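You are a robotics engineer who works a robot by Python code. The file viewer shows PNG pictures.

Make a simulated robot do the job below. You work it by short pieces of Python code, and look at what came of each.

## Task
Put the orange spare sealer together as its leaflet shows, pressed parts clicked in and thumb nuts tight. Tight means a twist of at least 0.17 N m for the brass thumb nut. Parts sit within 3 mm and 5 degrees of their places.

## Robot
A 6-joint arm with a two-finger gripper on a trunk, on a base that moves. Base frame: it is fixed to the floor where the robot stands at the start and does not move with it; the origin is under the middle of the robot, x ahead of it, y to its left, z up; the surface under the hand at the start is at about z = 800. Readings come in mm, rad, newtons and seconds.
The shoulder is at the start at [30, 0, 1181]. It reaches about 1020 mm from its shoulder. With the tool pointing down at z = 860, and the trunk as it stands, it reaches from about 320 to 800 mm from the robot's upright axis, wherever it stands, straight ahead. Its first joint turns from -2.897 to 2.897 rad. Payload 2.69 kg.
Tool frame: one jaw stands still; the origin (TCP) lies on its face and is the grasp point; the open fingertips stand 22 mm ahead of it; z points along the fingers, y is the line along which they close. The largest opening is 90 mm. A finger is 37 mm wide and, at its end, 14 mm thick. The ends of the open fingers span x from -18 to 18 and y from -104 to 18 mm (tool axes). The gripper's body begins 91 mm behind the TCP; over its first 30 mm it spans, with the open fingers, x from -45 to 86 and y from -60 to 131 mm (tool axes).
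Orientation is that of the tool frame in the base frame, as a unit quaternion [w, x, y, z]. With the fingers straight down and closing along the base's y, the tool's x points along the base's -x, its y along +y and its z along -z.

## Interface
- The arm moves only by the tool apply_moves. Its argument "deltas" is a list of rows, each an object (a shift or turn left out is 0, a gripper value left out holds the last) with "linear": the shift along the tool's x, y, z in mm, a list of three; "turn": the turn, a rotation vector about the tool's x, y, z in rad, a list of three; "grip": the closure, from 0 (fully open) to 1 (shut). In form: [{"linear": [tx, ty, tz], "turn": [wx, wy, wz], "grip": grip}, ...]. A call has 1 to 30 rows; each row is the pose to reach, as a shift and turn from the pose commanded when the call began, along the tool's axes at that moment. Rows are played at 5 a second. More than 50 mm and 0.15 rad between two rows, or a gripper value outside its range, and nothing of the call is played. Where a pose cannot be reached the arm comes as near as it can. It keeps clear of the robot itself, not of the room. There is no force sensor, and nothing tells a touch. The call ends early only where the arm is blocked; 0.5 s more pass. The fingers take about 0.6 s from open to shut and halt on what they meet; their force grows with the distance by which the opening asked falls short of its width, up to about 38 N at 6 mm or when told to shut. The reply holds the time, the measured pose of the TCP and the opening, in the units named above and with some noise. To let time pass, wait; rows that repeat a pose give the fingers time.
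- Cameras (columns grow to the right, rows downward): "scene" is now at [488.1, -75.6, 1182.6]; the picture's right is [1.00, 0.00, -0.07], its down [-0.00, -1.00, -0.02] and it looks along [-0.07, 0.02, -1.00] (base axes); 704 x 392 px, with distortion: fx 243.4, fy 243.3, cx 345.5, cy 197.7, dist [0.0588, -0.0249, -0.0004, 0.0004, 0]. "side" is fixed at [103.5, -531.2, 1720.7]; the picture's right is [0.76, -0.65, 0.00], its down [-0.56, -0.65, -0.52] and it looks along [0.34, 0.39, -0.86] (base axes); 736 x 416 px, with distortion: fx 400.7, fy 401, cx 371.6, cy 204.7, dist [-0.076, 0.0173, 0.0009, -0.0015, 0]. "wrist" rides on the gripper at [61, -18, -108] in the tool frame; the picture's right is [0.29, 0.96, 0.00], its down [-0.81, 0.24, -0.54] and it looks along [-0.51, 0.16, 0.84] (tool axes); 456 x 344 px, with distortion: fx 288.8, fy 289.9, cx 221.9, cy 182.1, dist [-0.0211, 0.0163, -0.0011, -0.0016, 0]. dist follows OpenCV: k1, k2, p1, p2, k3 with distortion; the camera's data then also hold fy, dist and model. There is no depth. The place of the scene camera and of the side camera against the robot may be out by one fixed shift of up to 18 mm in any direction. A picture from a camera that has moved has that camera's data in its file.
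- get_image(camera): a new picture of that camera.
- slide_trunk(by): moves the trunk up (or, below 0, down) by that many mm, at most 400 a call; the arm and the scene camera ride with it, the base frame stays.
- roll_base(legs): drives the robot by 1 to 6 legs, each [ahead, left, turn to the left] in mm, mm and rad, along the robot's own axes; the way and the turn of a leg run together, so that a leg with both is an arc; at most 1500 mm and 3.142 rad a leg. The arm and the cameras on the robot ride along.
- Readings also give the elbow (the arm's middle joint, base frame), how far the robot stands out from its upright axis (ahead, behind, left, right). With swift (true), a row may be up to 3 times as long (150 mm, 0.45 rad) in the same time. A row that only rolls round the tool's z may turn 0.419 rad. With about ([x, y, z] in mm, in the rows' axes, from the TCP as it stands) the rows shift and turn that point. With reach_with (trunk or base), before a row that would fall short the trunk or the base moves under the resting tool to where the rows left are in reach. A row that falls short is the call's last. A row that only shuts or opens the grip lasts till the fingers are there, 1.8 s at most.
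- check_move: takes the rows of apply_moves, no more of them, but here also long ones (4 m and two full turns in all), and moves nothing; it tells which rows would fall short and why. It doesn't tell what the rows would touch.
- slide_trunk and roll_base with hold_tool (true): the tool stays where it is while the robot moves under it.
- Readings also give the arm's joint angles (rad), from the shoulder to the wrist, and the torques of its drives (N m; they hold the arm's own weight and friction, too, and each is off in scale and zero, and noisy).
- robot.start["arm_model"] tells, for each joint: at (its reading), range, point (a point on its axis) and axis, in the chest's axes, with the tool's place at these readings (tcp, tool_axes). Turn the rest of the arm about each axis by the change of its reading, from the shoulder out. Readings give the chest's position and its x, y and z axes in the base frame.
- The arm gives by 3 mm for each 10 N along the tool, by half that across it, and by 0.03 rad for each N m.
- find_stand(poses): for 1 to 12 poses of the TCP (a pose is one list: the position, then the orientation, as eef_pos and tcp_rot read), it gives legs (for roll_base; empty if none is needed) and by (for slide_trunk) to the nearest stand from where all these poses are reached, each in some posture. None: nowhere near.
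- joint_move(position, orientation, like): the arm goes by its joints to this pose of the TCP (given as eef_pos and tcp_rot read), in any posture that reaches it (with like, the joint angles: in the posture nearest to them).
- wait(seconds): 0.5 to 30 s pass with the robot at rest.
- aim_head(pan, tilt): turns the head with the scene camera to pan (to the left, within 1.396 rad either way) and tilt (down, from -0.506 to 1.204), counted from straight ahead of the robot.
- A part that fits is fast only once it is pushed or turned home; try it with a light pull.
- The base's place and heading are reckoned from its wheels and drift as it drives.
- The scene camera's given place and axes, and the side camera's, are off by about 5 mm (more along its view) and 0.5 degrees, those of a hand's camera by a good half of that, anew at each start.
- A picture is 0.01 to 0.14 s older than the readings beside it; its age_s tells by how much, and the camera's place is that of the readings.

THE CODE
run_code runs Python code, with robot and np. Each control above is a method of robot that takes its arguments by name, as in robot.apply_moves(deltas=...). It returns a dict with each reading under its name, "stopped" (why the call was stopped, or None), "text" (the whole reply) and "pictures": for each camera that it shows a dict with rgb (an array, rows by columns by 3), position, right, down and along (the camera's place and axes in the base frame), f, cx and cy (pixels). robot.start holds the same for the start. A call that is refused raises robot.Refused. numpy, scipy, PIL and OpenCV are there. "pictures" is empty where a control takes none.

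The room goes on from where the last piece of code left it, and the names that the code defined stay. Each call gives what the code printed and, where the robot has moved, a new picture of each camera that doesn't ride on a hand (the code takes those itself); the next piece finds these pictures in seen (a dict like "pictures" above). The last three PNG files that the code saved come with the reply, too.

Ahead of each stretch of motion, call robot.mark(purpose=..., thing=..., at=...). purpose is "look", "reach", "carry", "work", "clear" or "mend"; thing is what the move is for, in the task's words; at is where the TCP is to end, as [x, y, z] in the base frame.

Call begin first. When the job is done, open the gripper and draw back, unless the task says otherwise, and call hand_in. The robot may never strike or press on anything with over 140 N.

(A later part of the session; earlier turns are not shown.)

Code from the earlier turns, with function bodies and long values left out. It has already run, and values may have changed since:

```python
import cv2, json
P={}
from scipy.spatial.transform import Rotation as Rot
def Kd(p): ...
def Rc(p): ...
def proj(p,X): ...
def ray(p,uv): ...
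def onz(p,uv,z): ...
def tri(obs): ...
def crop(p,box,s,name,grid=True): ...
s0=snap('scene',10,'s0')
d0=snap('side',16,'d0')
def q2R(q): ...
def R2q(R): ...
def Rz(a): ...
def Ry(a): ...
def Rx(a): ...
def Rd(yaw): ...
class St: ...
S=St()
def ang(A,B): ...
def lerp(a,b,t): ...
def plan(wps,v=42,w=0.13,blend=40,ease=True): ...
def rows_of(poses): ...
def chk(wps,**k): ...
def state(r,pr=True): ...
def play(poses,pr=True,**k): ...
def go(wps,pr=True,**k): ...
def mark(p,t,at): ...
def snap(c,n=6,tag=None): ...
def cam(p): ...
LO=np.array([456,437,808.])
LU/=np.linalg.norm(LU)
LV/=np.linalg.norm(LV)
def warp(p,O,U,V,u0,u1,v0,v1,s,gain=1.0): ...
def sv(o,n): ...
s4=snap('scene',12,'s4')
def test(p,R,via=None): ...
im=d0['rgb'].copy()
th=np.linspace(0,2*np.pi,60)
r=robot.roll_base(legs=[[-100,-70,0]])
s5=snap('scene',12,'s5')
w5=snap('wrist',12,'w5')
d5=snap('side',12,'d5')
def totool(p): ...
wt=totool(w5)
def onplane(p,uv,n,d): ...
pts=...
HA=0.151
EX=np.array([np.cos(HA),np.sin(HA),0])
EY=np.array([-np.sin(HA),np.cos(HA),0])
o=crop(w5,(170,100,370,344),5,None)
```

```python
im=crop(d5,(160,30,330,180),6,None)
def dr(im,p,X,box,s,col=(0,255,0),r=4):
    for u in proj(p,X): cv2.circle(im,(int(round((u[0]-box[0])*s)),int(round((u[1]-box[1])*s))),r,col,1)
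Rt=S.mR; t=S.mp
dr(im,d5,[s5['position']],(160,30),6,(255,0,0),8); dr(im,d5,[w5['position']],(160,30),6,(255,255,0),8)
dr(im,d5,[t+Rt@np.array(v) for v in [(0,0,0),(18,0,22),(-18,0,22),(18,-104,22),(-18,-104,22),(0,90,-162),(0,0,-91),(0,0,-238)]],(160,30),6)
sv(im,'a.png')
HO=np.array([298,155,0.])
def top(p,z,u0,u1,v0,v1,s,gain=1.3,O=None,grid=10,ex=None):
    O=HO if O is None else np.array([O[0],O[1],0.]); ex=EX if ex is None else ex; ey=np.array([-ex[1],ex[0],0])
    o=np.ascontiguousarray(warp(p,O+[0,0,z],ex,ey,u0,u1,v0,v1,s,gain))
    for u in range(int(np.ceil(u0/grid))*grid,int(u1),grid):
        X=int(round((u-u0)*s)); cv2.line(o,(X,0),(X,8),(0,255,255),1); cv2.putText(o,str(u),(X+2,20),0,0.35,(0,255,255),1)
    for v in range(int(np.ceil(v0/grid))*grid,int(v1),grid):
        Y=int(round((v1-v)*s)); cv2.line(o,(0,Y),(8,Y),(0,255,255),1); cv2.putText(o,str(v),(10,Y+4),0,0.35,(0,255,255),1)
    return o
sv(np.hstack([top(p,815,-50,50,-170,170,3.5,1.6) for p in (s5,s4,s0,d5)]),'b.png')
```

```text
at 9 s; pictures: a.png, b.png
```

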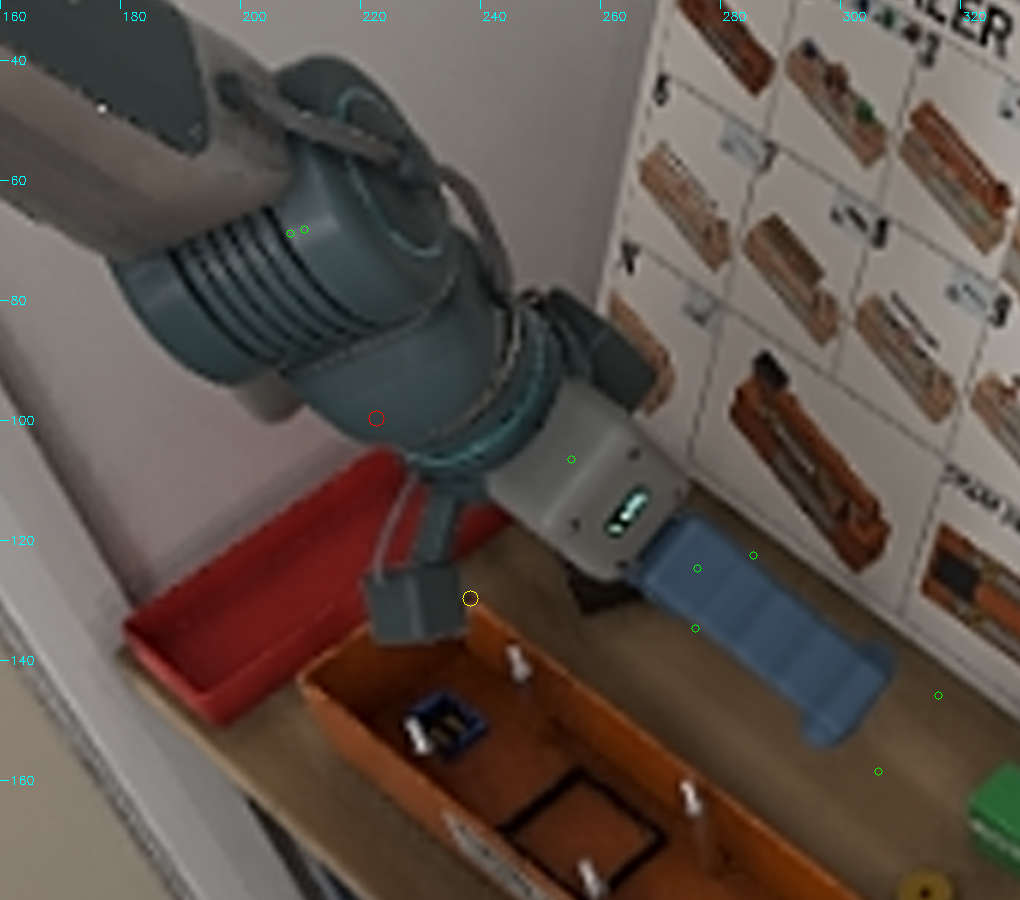

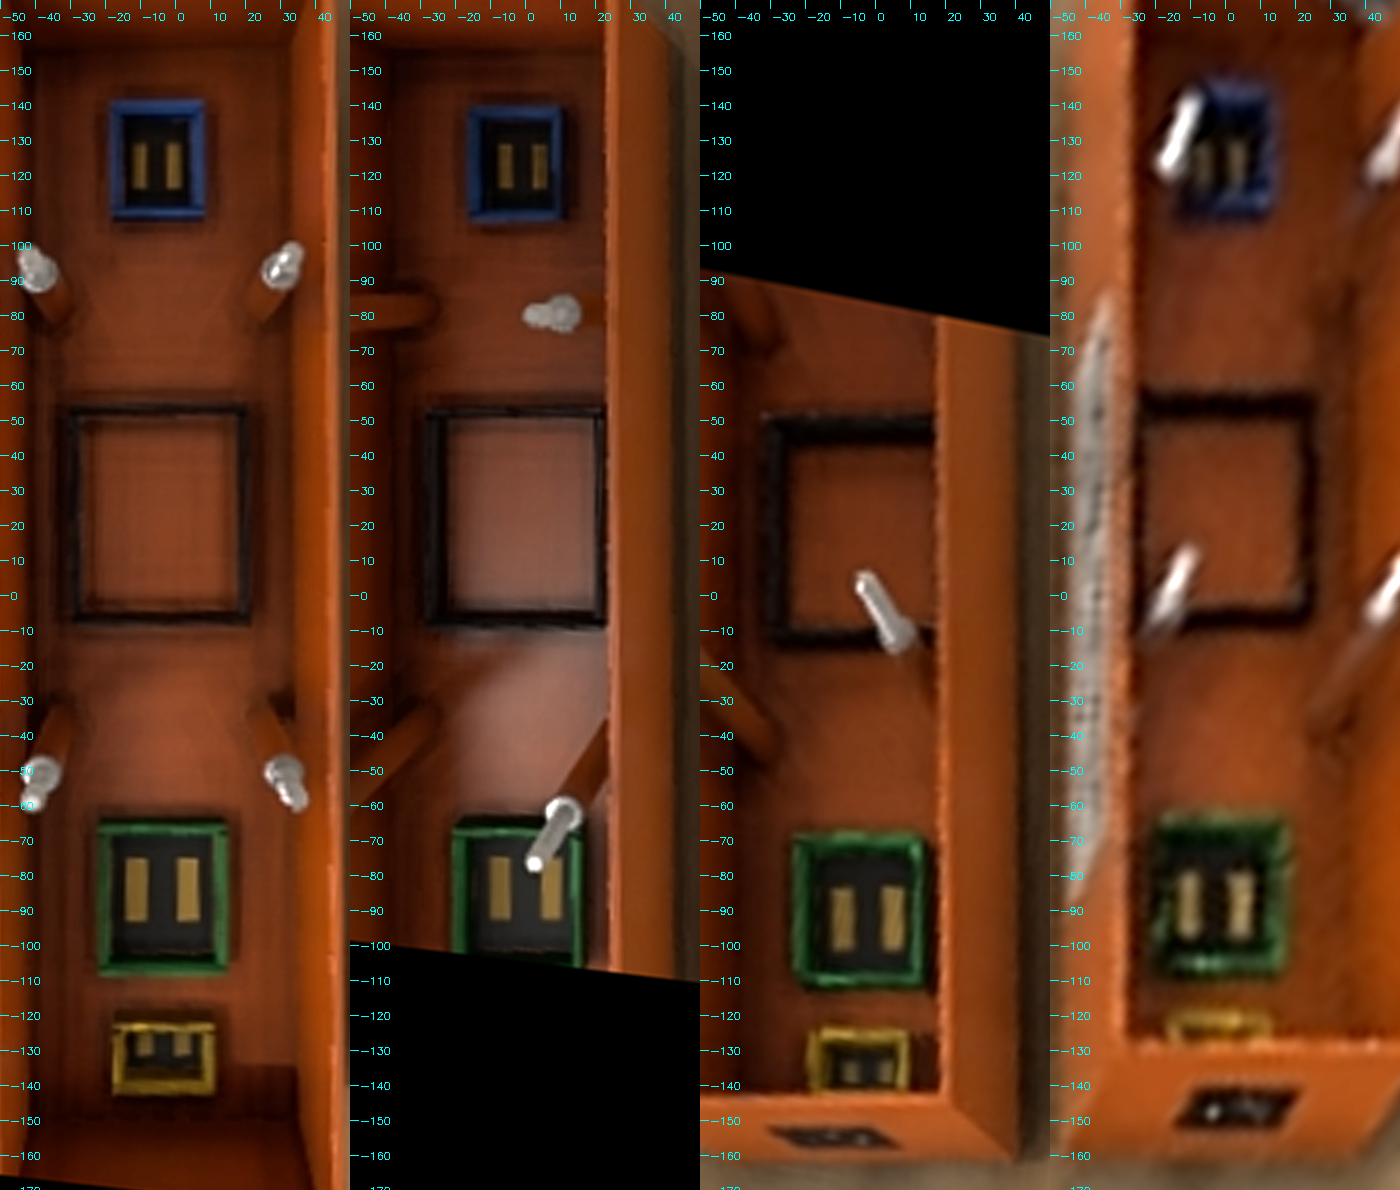

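```python
wp=[((420,165,925),Rd(0.39),0.62)]
chk(wp)
mark('reach','blue block',(425,175,840))
go(wp)
s6=snap('scene',12,'s6'); cam(s6); w6=snap('wrist',12,'w6'); cam(w6); d6=snap('side',8,'d6')
crop(s6,(0,0,704,392),2,'a.png'); crop(w6,(0,0,456,344),3,'b.png'); crop(d6,(240,40,380,180),7,'c.png')
```

```text
every row is in reach
t 10.7 pos [422.8 166.3 926.1] err [2.8 1.3 1.1] rerr [-0.004, -0.001, 0.0] open 33.3 stop None 
  q [-0.449, 0.737, 0.0, 1.817, -0.007, 0.586, 0.065] tq [-1.09, -26.2, 0.52, -6.71, -0.17, 0.03, 0.08]
s6 [347.7 260.6 981.7] [[0.883, 0.364, -0.296], [0.382, -0.924, 0.005], [-0.272, -0.118, -0.955]]
w6 [ 372.   126.1 1033.7] [[-0.632, 0.775, -0.003], [0.654, 0.535, 0.535], [0.416, 0.336, -0.845]]
at 11 s; pictures: scene, side, a.png, b.png, c.png
```

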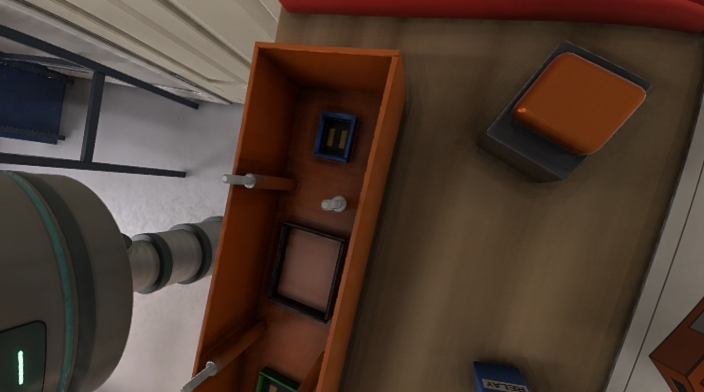

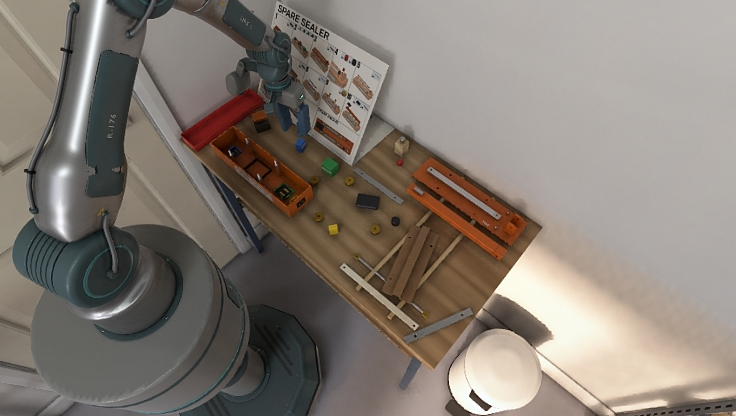

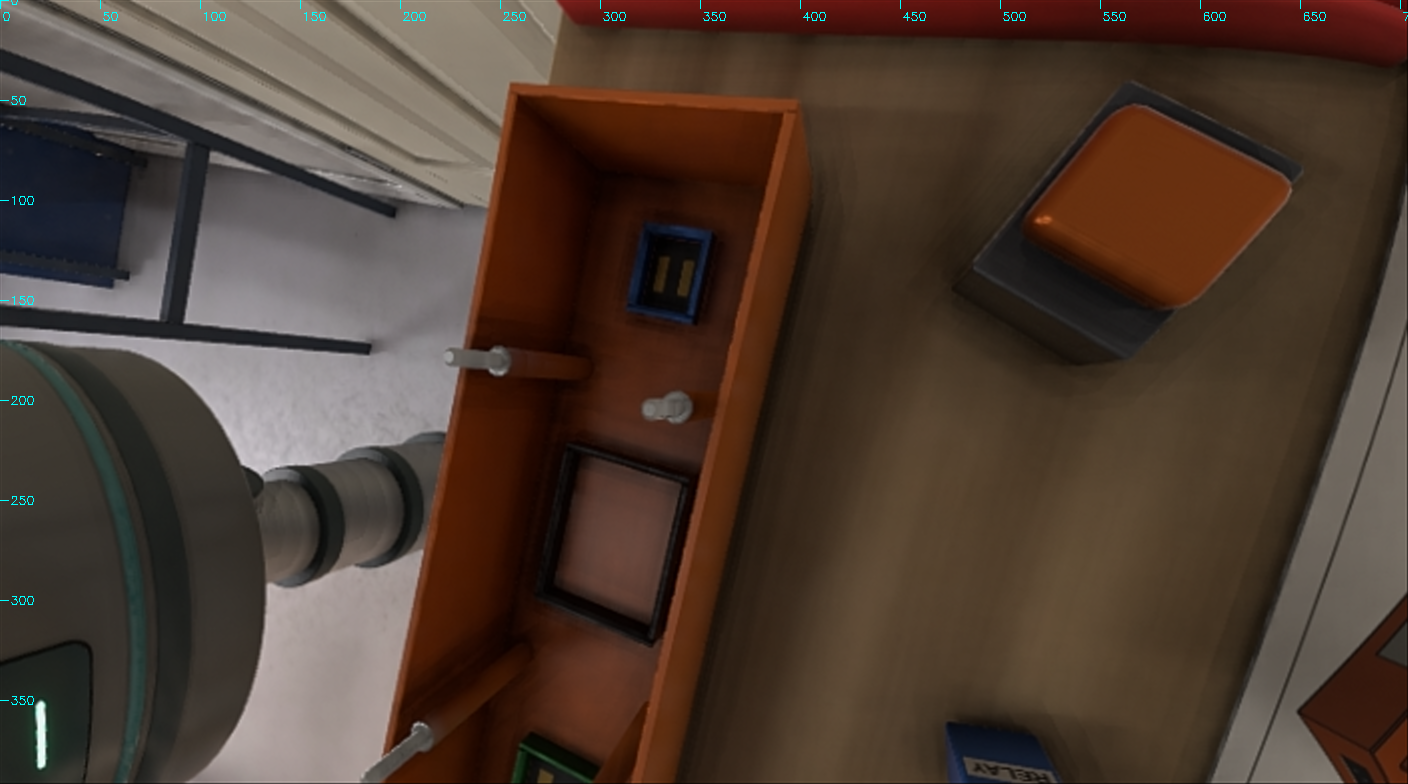

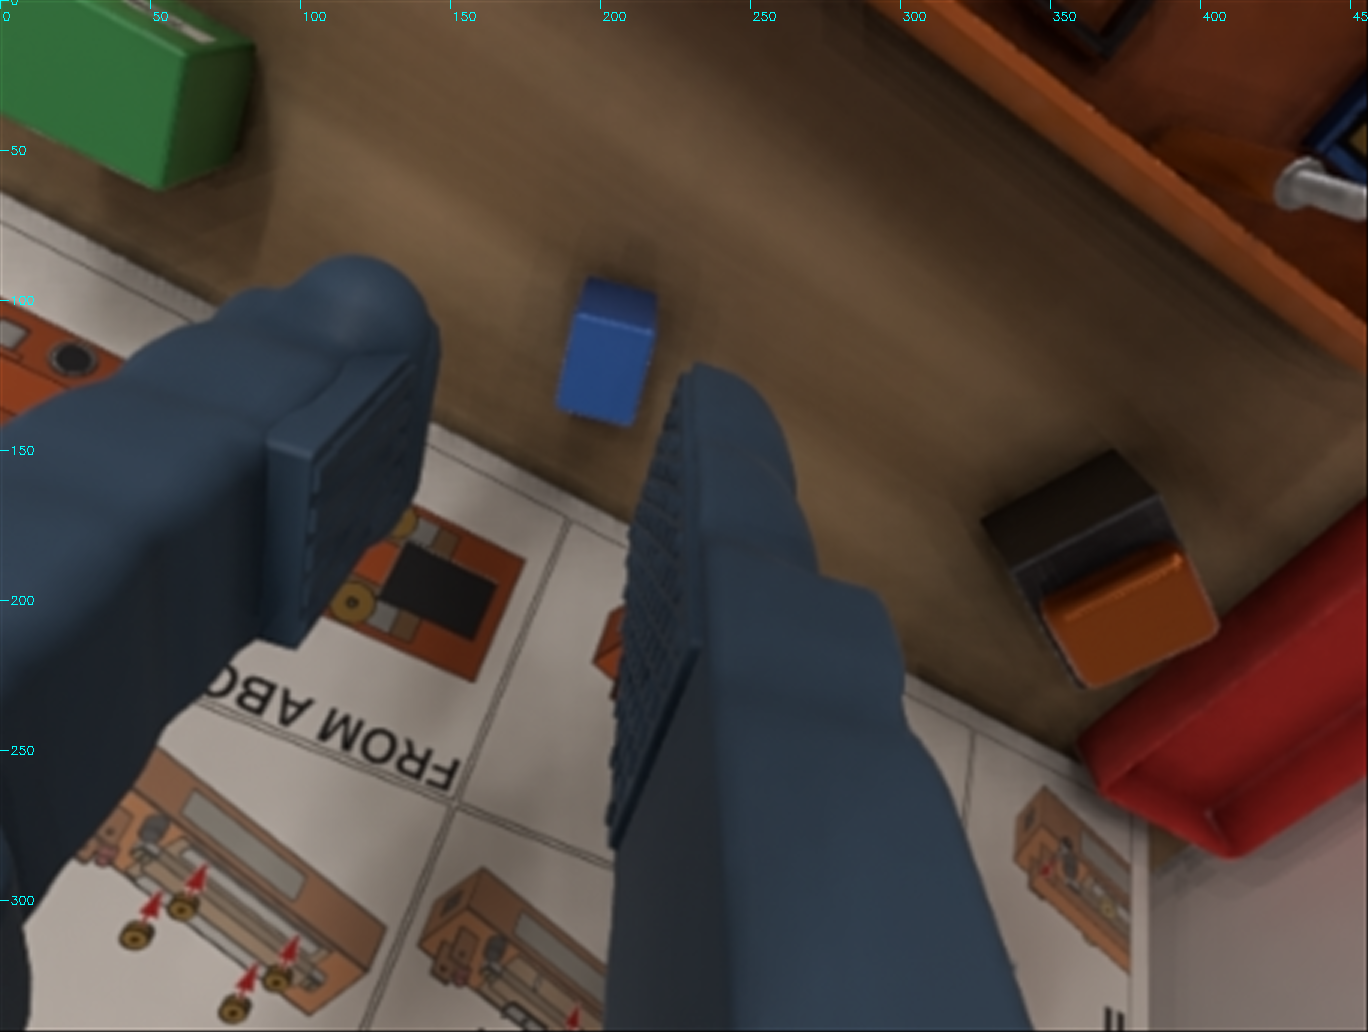

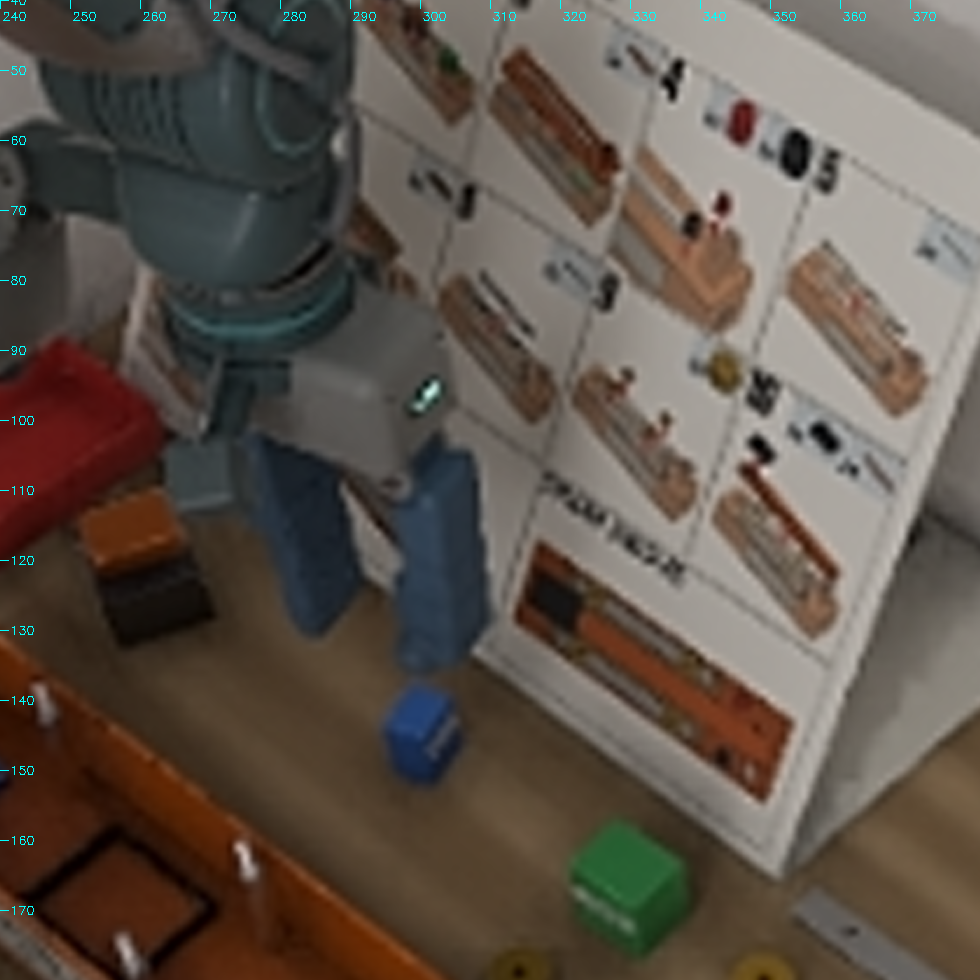

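```python
from scipy.optimize import least_squares
from scipy.sparse import lil_matrix
def gray(o): return cv2.cvtColor(o,cv2.COLOR_RGB2GRAY).astype(np.float32)
def plane_tracks(tags,O,U,V,box,s=2.0,half=9,srch=9,thr=0.85,getp=lambda t:P[t],maxf=120,q=0.03,mask=None):
    u0,u1,v0,v1=box; W={};M={};Rs={}
    N=np.cross(U,V)
    for t in tags:
        p=getp(t); o=warp(p,O,U,V,u0,u1,v0,v1,s)
        one=dict(p); m=np.full(p['rgb'].shape,255,np.uint8)
        if p['cam']=='wrist':
            c=p['rgb'].astype(int); f=((c[...,2]-c[...,0])>5).astype(np.uint8); f=cv2.morphologyEx(f,cv2.MORPH_OPEN,np.ones((15,15))); f=cv2.dilate(f,np.ones((7,7))); m[f>0]=0
        m[:2]=0;m[-2:]=0;m[:,:2]=0;m[:,-2:]=0
        one['rgb']=m; mm=(warp(one,O,U,V,u0,u1,v0,v1,s)[...,0]>250).astype(np.uint8)
        g=np.log(gray(o)+8); g=cv2.GaussianBlur(g,(0,0),0.7*s)-cv2.GaussianBlur(g,(0,0),5*s)
        W[t]=g; M[t]=cv2.erode(mm,np.ones((int(2*half*s)+5,)*2),borderValue=0)
    tracks=[]; used=np.zeros_like(M[tags[0]])
    h=int(half*s); r=int(srch*s)
    for ref in tags:
        m=M[ref]*(used==0)
        if mask is not None: m=m*mask
        cs=cv2.goodFeaturesToTrack(W[ref],maxf,q,int(14*s),mask=m.astype(np.uint8),blockSize=int(7*s))
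        if cs is None: continue
        for c in cs.reshape(-1,2).astype(int):
            x,y=c; T=W[ref][y-h:y+h+1,x-h:x+h+1]
            ob={ref:(x,y)}
            for t in tags:
                if t==ref or not M[t][y,x]: continue
                ya,xa=max(0,y-h-r),max(0,x-h-r); I=W[t][ya:y+h+r+1,xa:x+h+r+1]
                cc=cv2.matchTemplate(I,T,cv2.TM_CCOEFF_NORMED); j,i=np.unravel_index(cc.argmax(),cc.shape)
                if cc[j,i]<thr or i in(0,cc.shape[1]-1) or j in(0,cc.shape[0]-1): continue
                A=cc[j-1:j+2,i-1:i+2]; gx=(A[1,2]-A[1,0])/2; gy=(A[2,1]-A[0,1])/2
                Hs=np.array([[A[1,2]-2*A[1,1]+A[1,0],(A[2,2]+A[0,0]-A[0,2]-A[2,0])/4],[0,A[2,1]-2*A[1,1]+A[0,1]]]); Hs[1,0]=Hs[0,1]
                ev=np.linalg.eigvalsh(Hs)
                if ev[1]>-1e-3 or ev[0]/ev[1]>8: continue
                d=-np.linalg.solve(Hs,[gx,gy]); xx,yy=xa+i+h+d[0],ya+j+h+d[1]
                if not M[t][int(yy),int(xx)]: continue
                ob[t]=(xx,yy)
            if len(ob)>=2:
                cv2.circle(used,(int(x),int(y)),int(12*s),1,-1)
                X=lambda a:O+(u0+a[0]/s)*U+(v1-a[1]/s)*V
                tracks.append({'X':X(ob[ref]),'ob':{t:proj(getp(t),X(a))[0] for t,a in ob.items()}})
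    return tracks
TRK=plane_tracks(['s3','w3','s4','s5','w5','w6','s6','w0','s0','s2'],LO,LU,LV,(0,425,0,300))
from collections import Counter
print(len(TRK),Counter(t for k in TRK for t in k['ob']))
TT=plane_tracks(['s6','w6','s5','s4','w5','s0','s1','s2','w0','w3'],np.array([0,0,803.]),np.array([1.,0,0]),np.array([0,1.,0]),(250,700,-600,400),s=1.5,half=12,thr=0.9,maxf=200,q=0.005)
print(len(TT),Counter(t for k in TT for t in k['ob']))
# wrist camera pose in tool frame
for t in ['w3','w5','w6']:
    q=totool(P[t]); print(t,q['position'],np.round(Rc(q),4).tolist())
```

```text
160 Counter({'w3': 88, 'w5': 78, 's4': 59, 's5': 58, 's3': 53, 'w0': 47, 's0': 19, 'w6': 17, 's2': 14})
code7:10: RuntimeWarning: overflow encountered in cast
  mx=(xd*p['f']+p['cx']).astype(np.float32); my=(yd*p['fy']+p['cy']).astype(np.float32)
94 Counter({'s0': 72, 's1': 62, 's2': 42, 'w0': 13, 's6': 8, 's4': 7, 'w5': 7, 'w6': 6, 's5': 5, 'w3': 4})
w3 [  59.14  -18.28 -108.32] [[0.2868, 0.958, 0.0021], [-0.8078, 0.243, -0.5369], [-0.5149, 0.1523, 0.8436]]
w5 [  58.25  -18.6  -107.95] [[0.2883, 0.9575, 0.0024], [-0.8066, 0.2443, -0.5382], [-0.5159, 0.1532, 0.8428]]
w6 [  62.36  -18.26 -107.48] [[0.2893, 0.9572, -0.0005], [-0.808, 0.2439, -0.5364], [-0.5133, 0.1556, 0.844]]
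at 11 s; pictures: none, as the robot has not moved
```

```python
import time
p=robot.get_image(camera='wrist')['pictures']['wrist']; print(p['position'],w6['position'])
r=robot.wait(seconds=0.5); state(r); print(r['chest position'],r['chest axes'])
p=robot.get_image(camera='wrist')['pictures']['wrist']; print(p['position'])
p['rd']=r; q=totool(p); print(q['position'],np.round(Rc(q),4).tolist())
p=robot.get_image(camera='scene')['pictures']['scene']; print(p['position'],s6['position'])
p['rd']=r; q=totool(p); print(q['position'],np.round(Rc(q),4).tolist())
```

```text
[ 372.   126.1 1033.7] [ 372.   126.1 1033.7]
t 11.2 pos [423.  166.4 925.9] err [3.  1.4 0.9] rerr [-0.004, -0.001, 0.0] open 33.3 stop None 
  q [-0.449, 0.737, 0.0, 1.817, -0.009, 0.586, 0.066] tq [-1.09, -26.01, 0.42, -7.15, -0.05, 0.13, 0.11]
[-96.9, -67.9, 1181.2] [[1.0, 0.0014, -0.0031], [-0.0014, 1.0, -0.0013], [0.0031, 0.0013, 1.0]]
[ 372.1  126.1 1033.5]
[  62.49  -18.31 -107.48] [[0.2892, 0.9573, -0.0002], [-0.8079, 0.2439, -0.5364], [-0.5134, 0.1553, 0.844]]
[347.8 260.7 981.5] [347.7 260.6 981.7]
[ 33.69 115.61 -56.03] [[-0.9553, 0.0009, 0.2955], [-0.0014, -1.0, -0.0016], [0.2955, -0.0019, 0.9553]]
at 11 s; pictures: scene, side
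```

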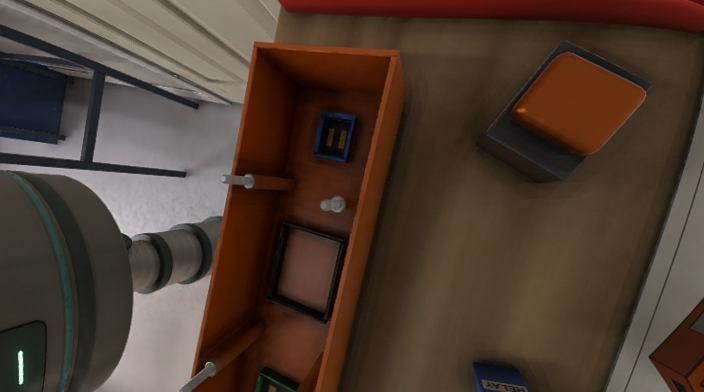

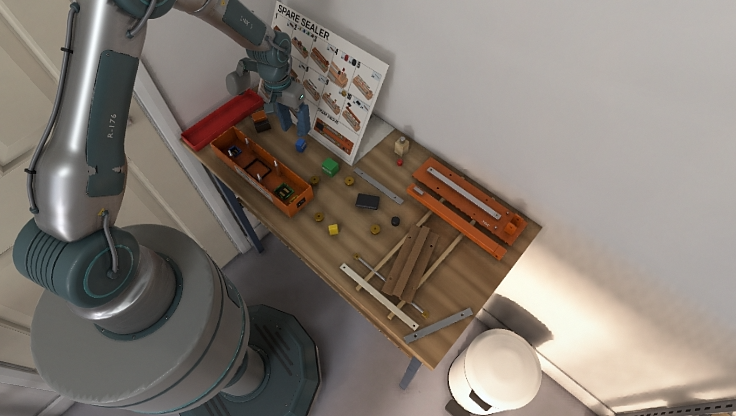

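```python
PRE={'s0','s1','s2','w0','s3','s4','w3'}
CAL={'wrist':np.zeros(6),'scene':np.zeros(6),'side':np.zeros(6),'shift':np.zeros(3),'odo':np.zeros(3),'dev':{}}
def rv2R(v): return cv2.Rodrigues(np.array(v,float))[0]
def corr(p,C=None,dev=True):
    C=CAL if C is None else C
    R=Rc(p).T; t=np.array(p['position'],float); d=C[p['cam']]
    if p['cam']=='scene': t=t+C['shift']
    t=t+R@d[:3]; R=R@rv2R(d[3:]*1e-3)
    if dev and p.get('tag') in C['dev']:
        e=C['dev'][p['tag']]; t=t+e[:3]; R=rv2R(e[3:]*1e-3)@R
    if p.get('tag') in PRE:
        o=C['odo']; Z=Rz(o[2]*1e-3); t=Z@t+[o[0],o[1],0]; R=Z@R
    q=dict(p); q['position']=t; q['right'],q['down'],q['along']=R.T
    return q
def G(t): return corr(P[t])
def fproj(R,t,p,X):
    Xc=(X-t)@R; x=Xc[:,0]/Xc[:,2]; y=Xc[:,1]/Xc[:,2]; k1,k2,p1,p2,k3=p['dist']; r2=x*x+y*y; f=1+k1*r2+k2*r2*r2
    return np.c_[(x*f+2*p1*x*y+p2*(r2+2*x*x))*p['f']+p['cx'],(y*f+p1*(r2+2*y*y)+2*p2*x*y)*p['fy']+p['cy']]
def BA(tracks,sdev=(0.2,0.5),spx=0.2,iters=12,pr=True,store=True):
    tags=sorted({t for k in tracks for t in k['ob']}); nt=len(tags)
    x=np.r_[CAL['wrist'],CAL['scene'],CAL['side'],CAL['shift'],CAL['odo'],np.zeros(6*nt)]
    sig=np.r_[[2.5]*3,[5]*3,[4]*3,[8]*3,[12]*3,[8]*3,[7]*3,2,2,3,np.tile([sdev[0]]*3+[sdev[1]]*3,nt)]
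    def un(x): return {'wrist':x[:6],'scene':x[6:12],'side':x[12:18],'shift':x[18:21],'odo':x[21:24],'dev':{t:x[24+6*i:30+6*i] for i,t in enumerate(tags)}}
    X=np.array([k['X'] for k in tracks],float)
    idx={t:np.array([i for i,k in enumerate(tracks) if t in k['ob']]) for t in tags}
    uv={t:np.array([tracks[i]['ob'][t] for i in idx[t]],float) for t in tags}
    sp={t:np.array([tracks[i].get('s',spx) for i in idx[t]]) for t in tags}
    def res(x,X,t):
        q=corr(P[t],un(x)); return fproj(np.array([q['right'],q['down'],q['along']]).T,q['position'],q,X[idx[t]])-uv[t]
    n=len(x)
    for it in range(iters):
        Hc=np.diag(1/sig**2); gc=x/sig**2; Hp=np.tile(np.eye(3)*1e-3,(len(X),1,1)); gp=(X-np.array([k['X'] for k in tracks]))*1e-3; Hcp=np.zeros((len(X),n,3)); rms={}
        for ti,t in enumerate(tags):
            r0=res(x,X,t); e=np.linalg.norm(r0,axis=1)/sp[t]; w=1/(1+(e/(2.0 if it>2 else 10))**2)/sp[t]**2; rms[t]=(len(e),round(float(np.median(e*sp[t])),2))
            cols={'wrist':list(range(6)),'scene':list(range(6,12))+[18,19,20],'side':list(range(12,18))}[P[t]['cam']]+([21,22,23] if t in PRE else [])+list(range(24+6*ti,30+6*ti))
            Jc=np.zeros((len(r0),2,len(cols)))
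            for a,c in enumerate(cols):
                x2=x.copy(); x2[c]+=1e-2; Jc[:,:,a]=(res(x2,X,t)-r0)/1e-2
            Jp=np.stack([(res(x,X+np.eye(3)[c]*1e-2,t)-r0)/1e-2 for c in range(3)],2)
            Hc[np.ix_(cols,cols)]+=np.einsum('n,nia,nib->ab',w,Jc,Jc); gc[cols]+=np.einsum('n,nia,ni->a',w,Jc,r0)
            Hp[idx[t]]+=np.einsum('n,nia,nib->nab',w,Jp,Jp); gp[idx[t]]+=np.einsum('n,nia,ni->na',w,Jp,r0)
            Hcp[np.ix_(idx[t],cols,range(3))]+=np.einsum('n,nia,nib->nab',w,Jc,Jp)
        Hi=np.linalg.inv(Hp); B=Hcp@Hi
        Sc=Hc-np.einsum('nab,ncb->ac',B,Hcp); gs=gc-np.einsum('nab,nb->a',B,gp)
        dx=-np.linalg.solve(Sc,gs); dX=-np.einsum('nab,nb->na',Hi,gp+np.einsum('nab,a->nb',Hcp,dx)); x+=dx; X+=dX
    sd=np.sqrt(np.diag(np.linalg.inv(Sc))); C=un(x); D=un(sd)
    if pr:
        print(rms)
        for k in('wrist','scene','side','shift','odo'): print(k,C[k],'+-',D[k])
        print({t:np.round(C['dev'][t],1).tolist() for t in tags})
    if store:
        CAL.update(C)
    for k,a in zip(tracks,X): k['Xe']=a
    return C
C=BA(TRK+TT)
Xl=np.array([k['Xe'] for k in TRK]); c=Xl.mean(0); n=np.linalg.svd(Xl-c)[2][2]; print('leaflet',c,n,np.median(np.abs((Xl-c)@n)))
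Xt=np.array([k['Xe'] for k in TT if len({t[1] for t in k['ob']}&{'3','4','5','6'})>0]); print(Xt)
```

```text
{'s0': (91, 0.07), 's1': (62, 0.06), 's2': (56, 0.09), 's3': (53, 0.03), 's4': (66, 0.04), 's5': (63, 0.07), 's6': (8, 0.03), 'w0': (60, 0.07), 'w3': (92, 0.04), 'w5': (85, 0.06), 'w6': (23, 0.07)}
wrist [ 2.66 -0.97 -1.35  1.6  -7.29 -0.38] +- [1.03 0.83 0.61 1.52 0.95 0.62]
scene [ 3.81  0.21  1.75  2.42 -9.13 12.37] +- [0.27 0.54 0.27 0.59 1.09 0.45]
side [0. 0. 0. 0. 0. 0.] +- [12. 12. 12.  8.  8.  8.]
shift [ 6.34 -5.53  4.33] +- [0.76 1.19 0.76]
odo [-0.19 -0.57  1.41] +- [0.25 0.35 0.6 ]
{'s0': [0.0, -0.1, 0.0, -0.4, -0.3, -0.7], 's1': [0.0, -0.1, 0.1, -0.2, 0.0, -0.1], 's2': [-0.0, -0.1, 0.0, -0.3, -0.1, 0.8], 's3': [-0.1, 0.2, -0.0, 0.4, 0.3, 0.1], 's4': [0.0, 0.2, -0.0, 0.2, -0.1, 0.1], 's5': [0.1, -0.0, -0.2, 0.0, 0.1, 0.1], 's6': [-0.0, -0.1, 0.1, -0.1, -0.0, 0.1], 'w0': [0.1, 0.1, -0.4, -0.1, 0.1, -0.1], 'w3': [-0.0, -0.2, 0.2, -0.3, -0.2, -0.2], 'w5': [-0.2, 0.3, -0.1, -0.3, 0.6, 0.7], 'w6': [0.2, -0.2, 0.2, 0.5, -0.4, -0.6]}
leaflet [544.19 204.48 908.35] [ 0.86  0.11 -0.5 ] 0.29754740161084847
[[ 275.86  266.98  803.35]
 [ 290.26  278.66  820.07]
 [ 316.45  203.76  816.03]
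 [ 282.7   144.49  812.37]
 [ 487.43  221.43  819.6 ]
 [ 294.18  292.4   818.44]
 [ 423.6   331.18  839.76]
 [ 500.35  176.88  831.69]
 [ 413.86  287.62  803.88]
 [ 510.65  174.5   836.23]
 [ 376.69  298.22  803.83]
 [ 512.37  173.58  854.99]
 [ 521.69  156.96  852.78]
 [ 458.14   66.01  805.82]
 [ 531.43 -141.93  805.23]
 [ 513.91  -23.67  805.03]
 [ 506.34   -1.16  804.6 ]
 [ 520.81   -3.82  805.36]
 [ 284.28  150.96  812.41]
 [ 525.84  -36.09  805.5 ]
 [ 491.89  324.61  841.66]]
at 11 s; pictures: none, as the robot has not moved
```

```python
CWt=np.array([60.9,-18.3,-108.0]); _r=np.array([0.2885,0.9575,0]); _a=np.array([-0.5136,0.1548,0.8440]); _r/=np.linalg.norm(_r); _a-=_r*(_a@_r); _a/=np.linalg.norm(_a)
CWR=np.array([_r,np.cross(_a,_r),_a]).T
def handof(p):
    R=Rc(p).T@CWR.T; return np.array(p['position'])-R@CWt,R
def hand():
    return handof(robot.get_image(camera='wrist')['pictures']['wrist'])
def intool(p):
    """corrected wrist picture with the camera given in the tool frame"""
    q=dict(p); q['position']=CWt.copy(); q['right'],q['down'],q['along']=CWR.T; q['tag']=None
    return corr(q)
wt=intool(w6); print(wt['position'])
o=crop(w6,(70,70,270,300),5,None); sv(np.clip(o*1.9,0,255).astype(np.uint8),'a.png')
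print('fixed pad',onplane(wt,np.array([(683,377),(693,650),(612,845)])/3,(0,1,0),0))
print('moving pad',onplane(wt,np.array([(415,360),(313,455),(300,645),(415,490)])/3,(0,1,0),-33.3))
for t in('w3','w5','w6'): h=handof(P[t]); print(h[0],P[t]['cmd'][0],P[t]['rd']['eef_pos'],Rot.from_matrix(h[1]@P[t]['cmd'][1].T).as_rotvec()*1000)
eb=np.array([np.cos(.39),np.sin(.39),0])
sv(np.hstack([top(G(t),833,-30,30,-30,30,6,1.5,O=(428,158),ex=eb) for t in('w6','w5','s5','s4')]),'b.png')
```

```text
[  63.15  -16.2  -108.62]
fixed pad [[ 15.36   0.    20.53]
 [ 15.98   0.   -47.41]
 [-13.17   0.   -46.48]]
moving pad [[ 23.43 -33.3  -18.83]
 [ 28.44 -33.3  -51.47]
 [  9.1  -33.3  -50.55]
 [ -0.72 -33.3   -5.7 ]]
[ 450.05  150.61 1040.98] [ 450.  150. 1040.] [448.4, 150.7, 1039.9] [-0.55  1.53 -3.84]
[ 349.62   80.53 1041.42] [ 346.9   80.7 1040.2] [346.9, 80.7, 1040.2] [-1.16 -2.9  -0.8 ]
[421.36 165.86 925.58] [420. 165. 925.] [422.8, 166.3, 926.1] [-3.56 -0.42  1.35]
at 11 s; pictures: a.png, b.png
```

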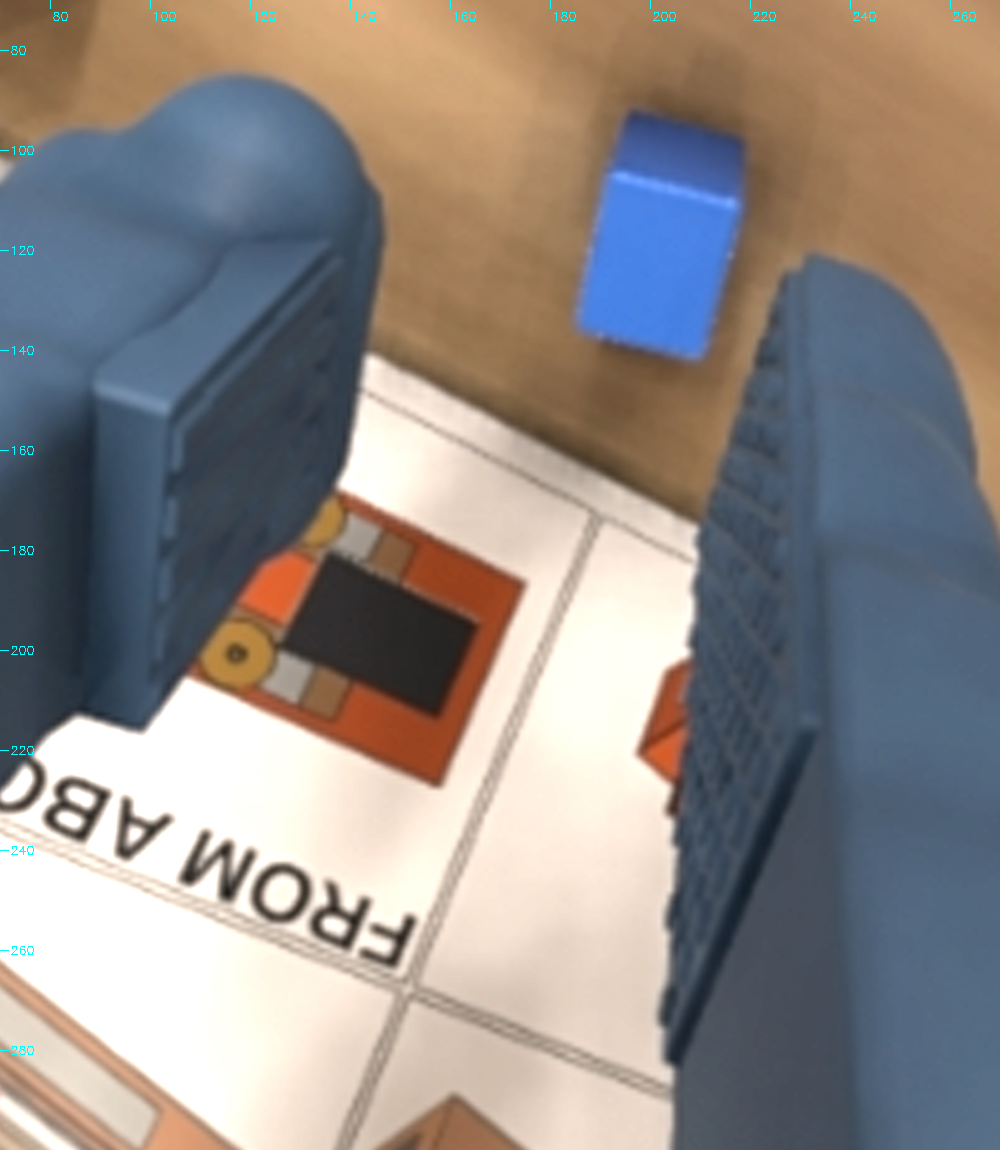

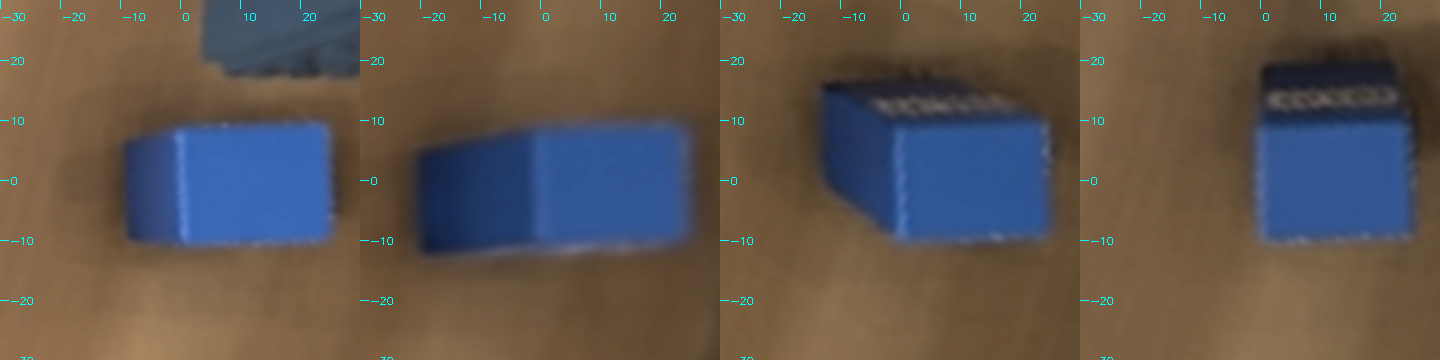

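```python
def multi(tags,z,O,w,h,s,gain=1.8,ex=None,name='a.png',cols=4,ov=None,grid=5):
    ims=[]
    for t in tags:
        o=top(G(t) if isinstance(t,str) else t,z,-w,w,-h,h,s,gain,O=O,ex=ex,grid=grid)
        if ov:
            for sh in ov:
                if sh[0]=='r':
                    _,cu,cv,a,b=sh; cv2.rectangle(o,(int(round((cu-a/2+w)*s)),int(round((h-cv-b/2)*s))),(int(round((cu+a/2+w)*s)),int(round((h-cv+b/2)*s))),(0,255,0),1)
                else:
                    _,cu,cv,a=sh; cv2.circle(o,(int(round((cu+w)*s)),int(round((h-cv)*s))),int(round(a*s)),(0,255,0),1,cv2.LINE_AA)
        cv2.putText(o,str(t) if isinstance(t,str) else '',(40,o.shape[0]-8),0,0.6,(255,255,255),1); ims.append(o)
    while len(ims)%min(cols,len(tags)): ims.append(np.zeros_like(ims[0]))
    c=min(cols,len(tags)); o=np.vstack([np.hstack(ims[i:i+c]) for i in range(0,len(ims),c)])
    if name: sv(o,name)
    return o
def hp(u,v,z=0): return HO+EX*u+EY*v+[0,0,z]
multi(['s4','s5','s6'],820,hp(0,120),25,25,10,2.2,name='a.png')
multi(['s4','s5','s6'],812,hp(0,20),35,40,7,2.2,name='b.png')
multi(['s4','s5','s0'],820,hp(0,-107),28,45,9,2.0,name='c.png')
```

```text
at 11 s; pictures: a.png, b.png, c.png
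```

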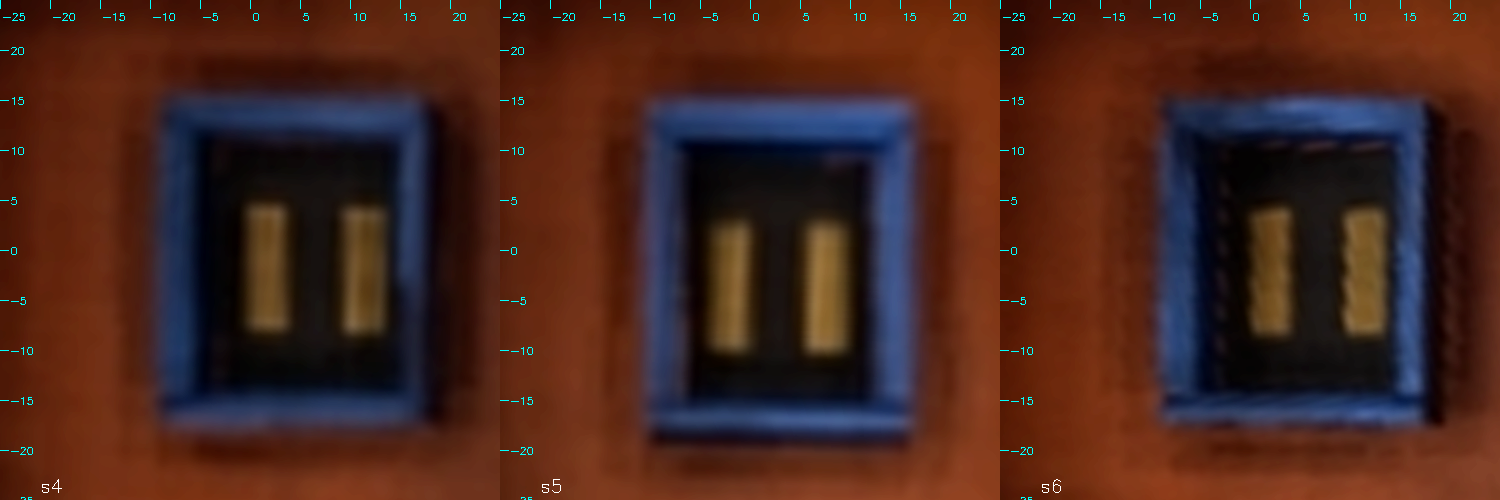

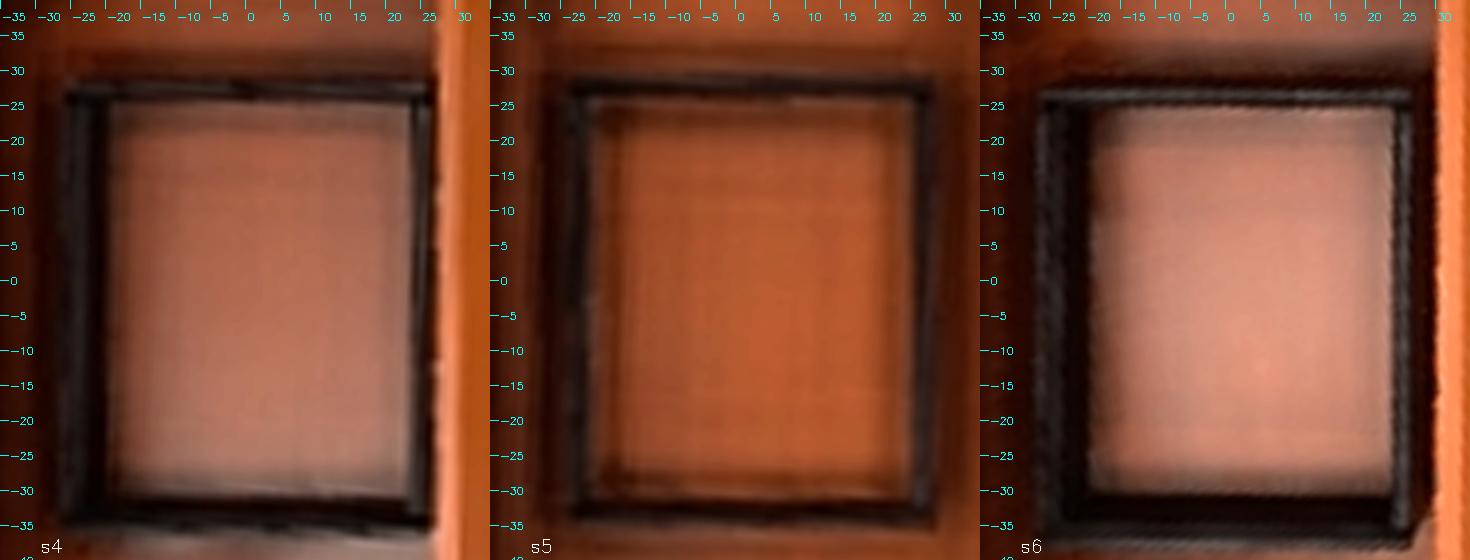

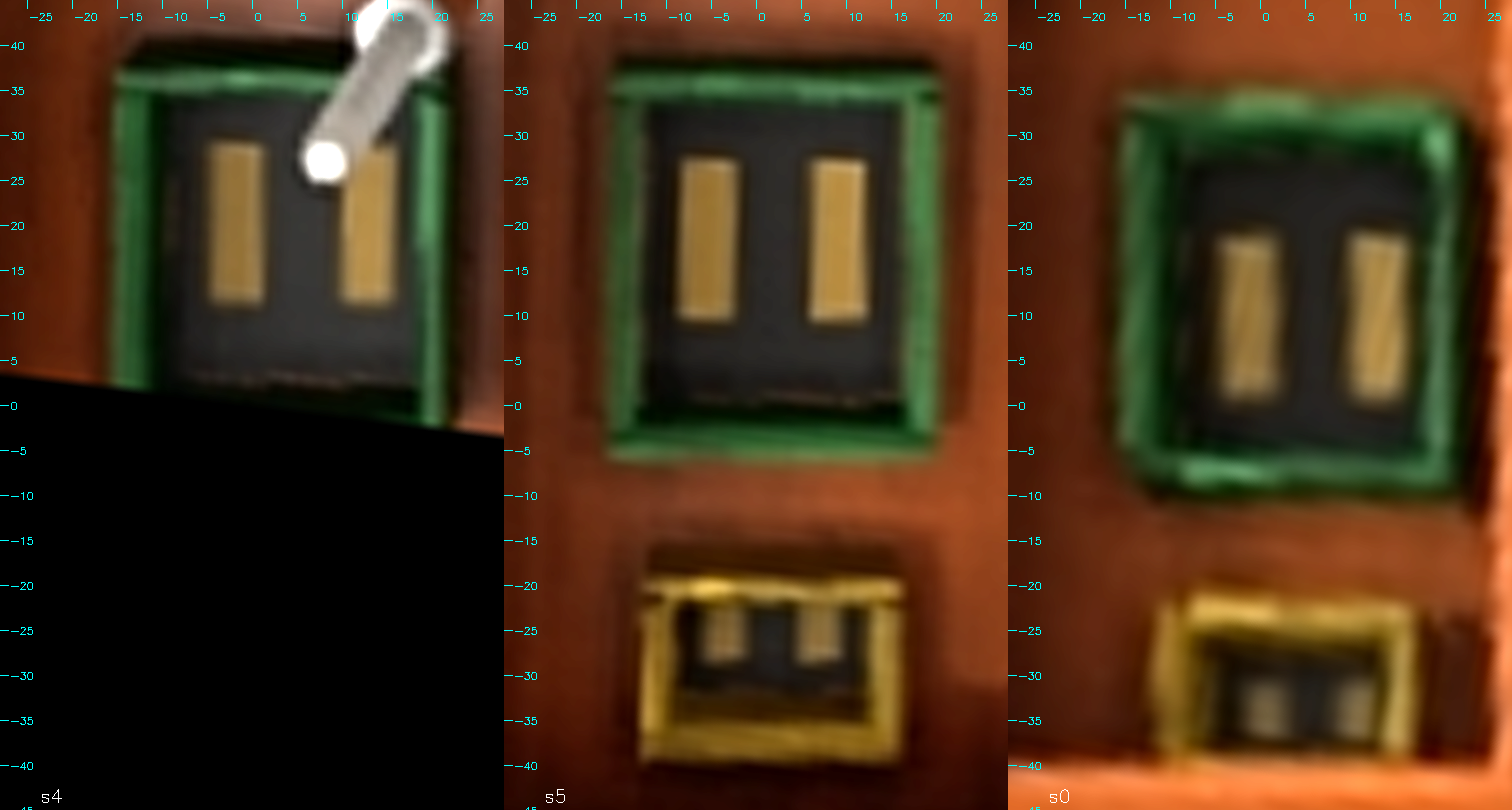

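```python
def sync():
    """re-reference the commanded pose to the camera-measured hand pose (free air only)"""
    h,R=hand(); S.p=h.copy(); S.R=R.copy()
def herr(pr=True):
    h,R=hand(); e=h-S.p; rv=Rot.from_matrix(R@S.R.T).as_rotvec()*1000
    if pr: print('hand',h,'err',e,'rot mrad',rv)
    return e,rv
def gop(w): return 1-w/90.
def both(n,k=8):
    a=snap('wrist',k,'w%s'%n); b=snap('scene',k,'s%s'%n); a['hand']=b['hand']=handof(a); return a,b
def show(p,name,s=2.5,gain=1.4,box=None):
    h,w=p['rgb'].shape[:2]; o=crop(p,box or (0,0,w,h),s,None); sv(np.clip(o*gain,0,255).astype(np.uint8),name)
sync()
Rg=Rd(0.41); c=np.array([439.5,162.4,837.]); tg=c+Rg[:,1]*11.5
mark('reach','blue block',tg)
go([(tg+[0,0,40],Rg,gop(31),35),(tg,Rg,gop(31),18)],blend=15)
herr()
w7,s7=both(7); show(w7,'a.png',3,1.6)
```

```text
t 13.1 pos [435.9 173.8 837.9] err [0.98 0.85 0.9 ] rerr [-0.0, 0.002, 0.001] open 31.5 stop None 
  q [-0.447, 0.93, 0.0, 1.73, 0.005, 0.476, 0.033] tq [-1.29, -27.81, 0.65, -6.0, -0.04, 0.09, 0.17]
hand [435.56 174.15 836.34] err [ 0.64  1.2  -0.66] rot mrad [ 0.97  0.08 -0.28]
at 13 s; pictures: scene, side, a.png
```

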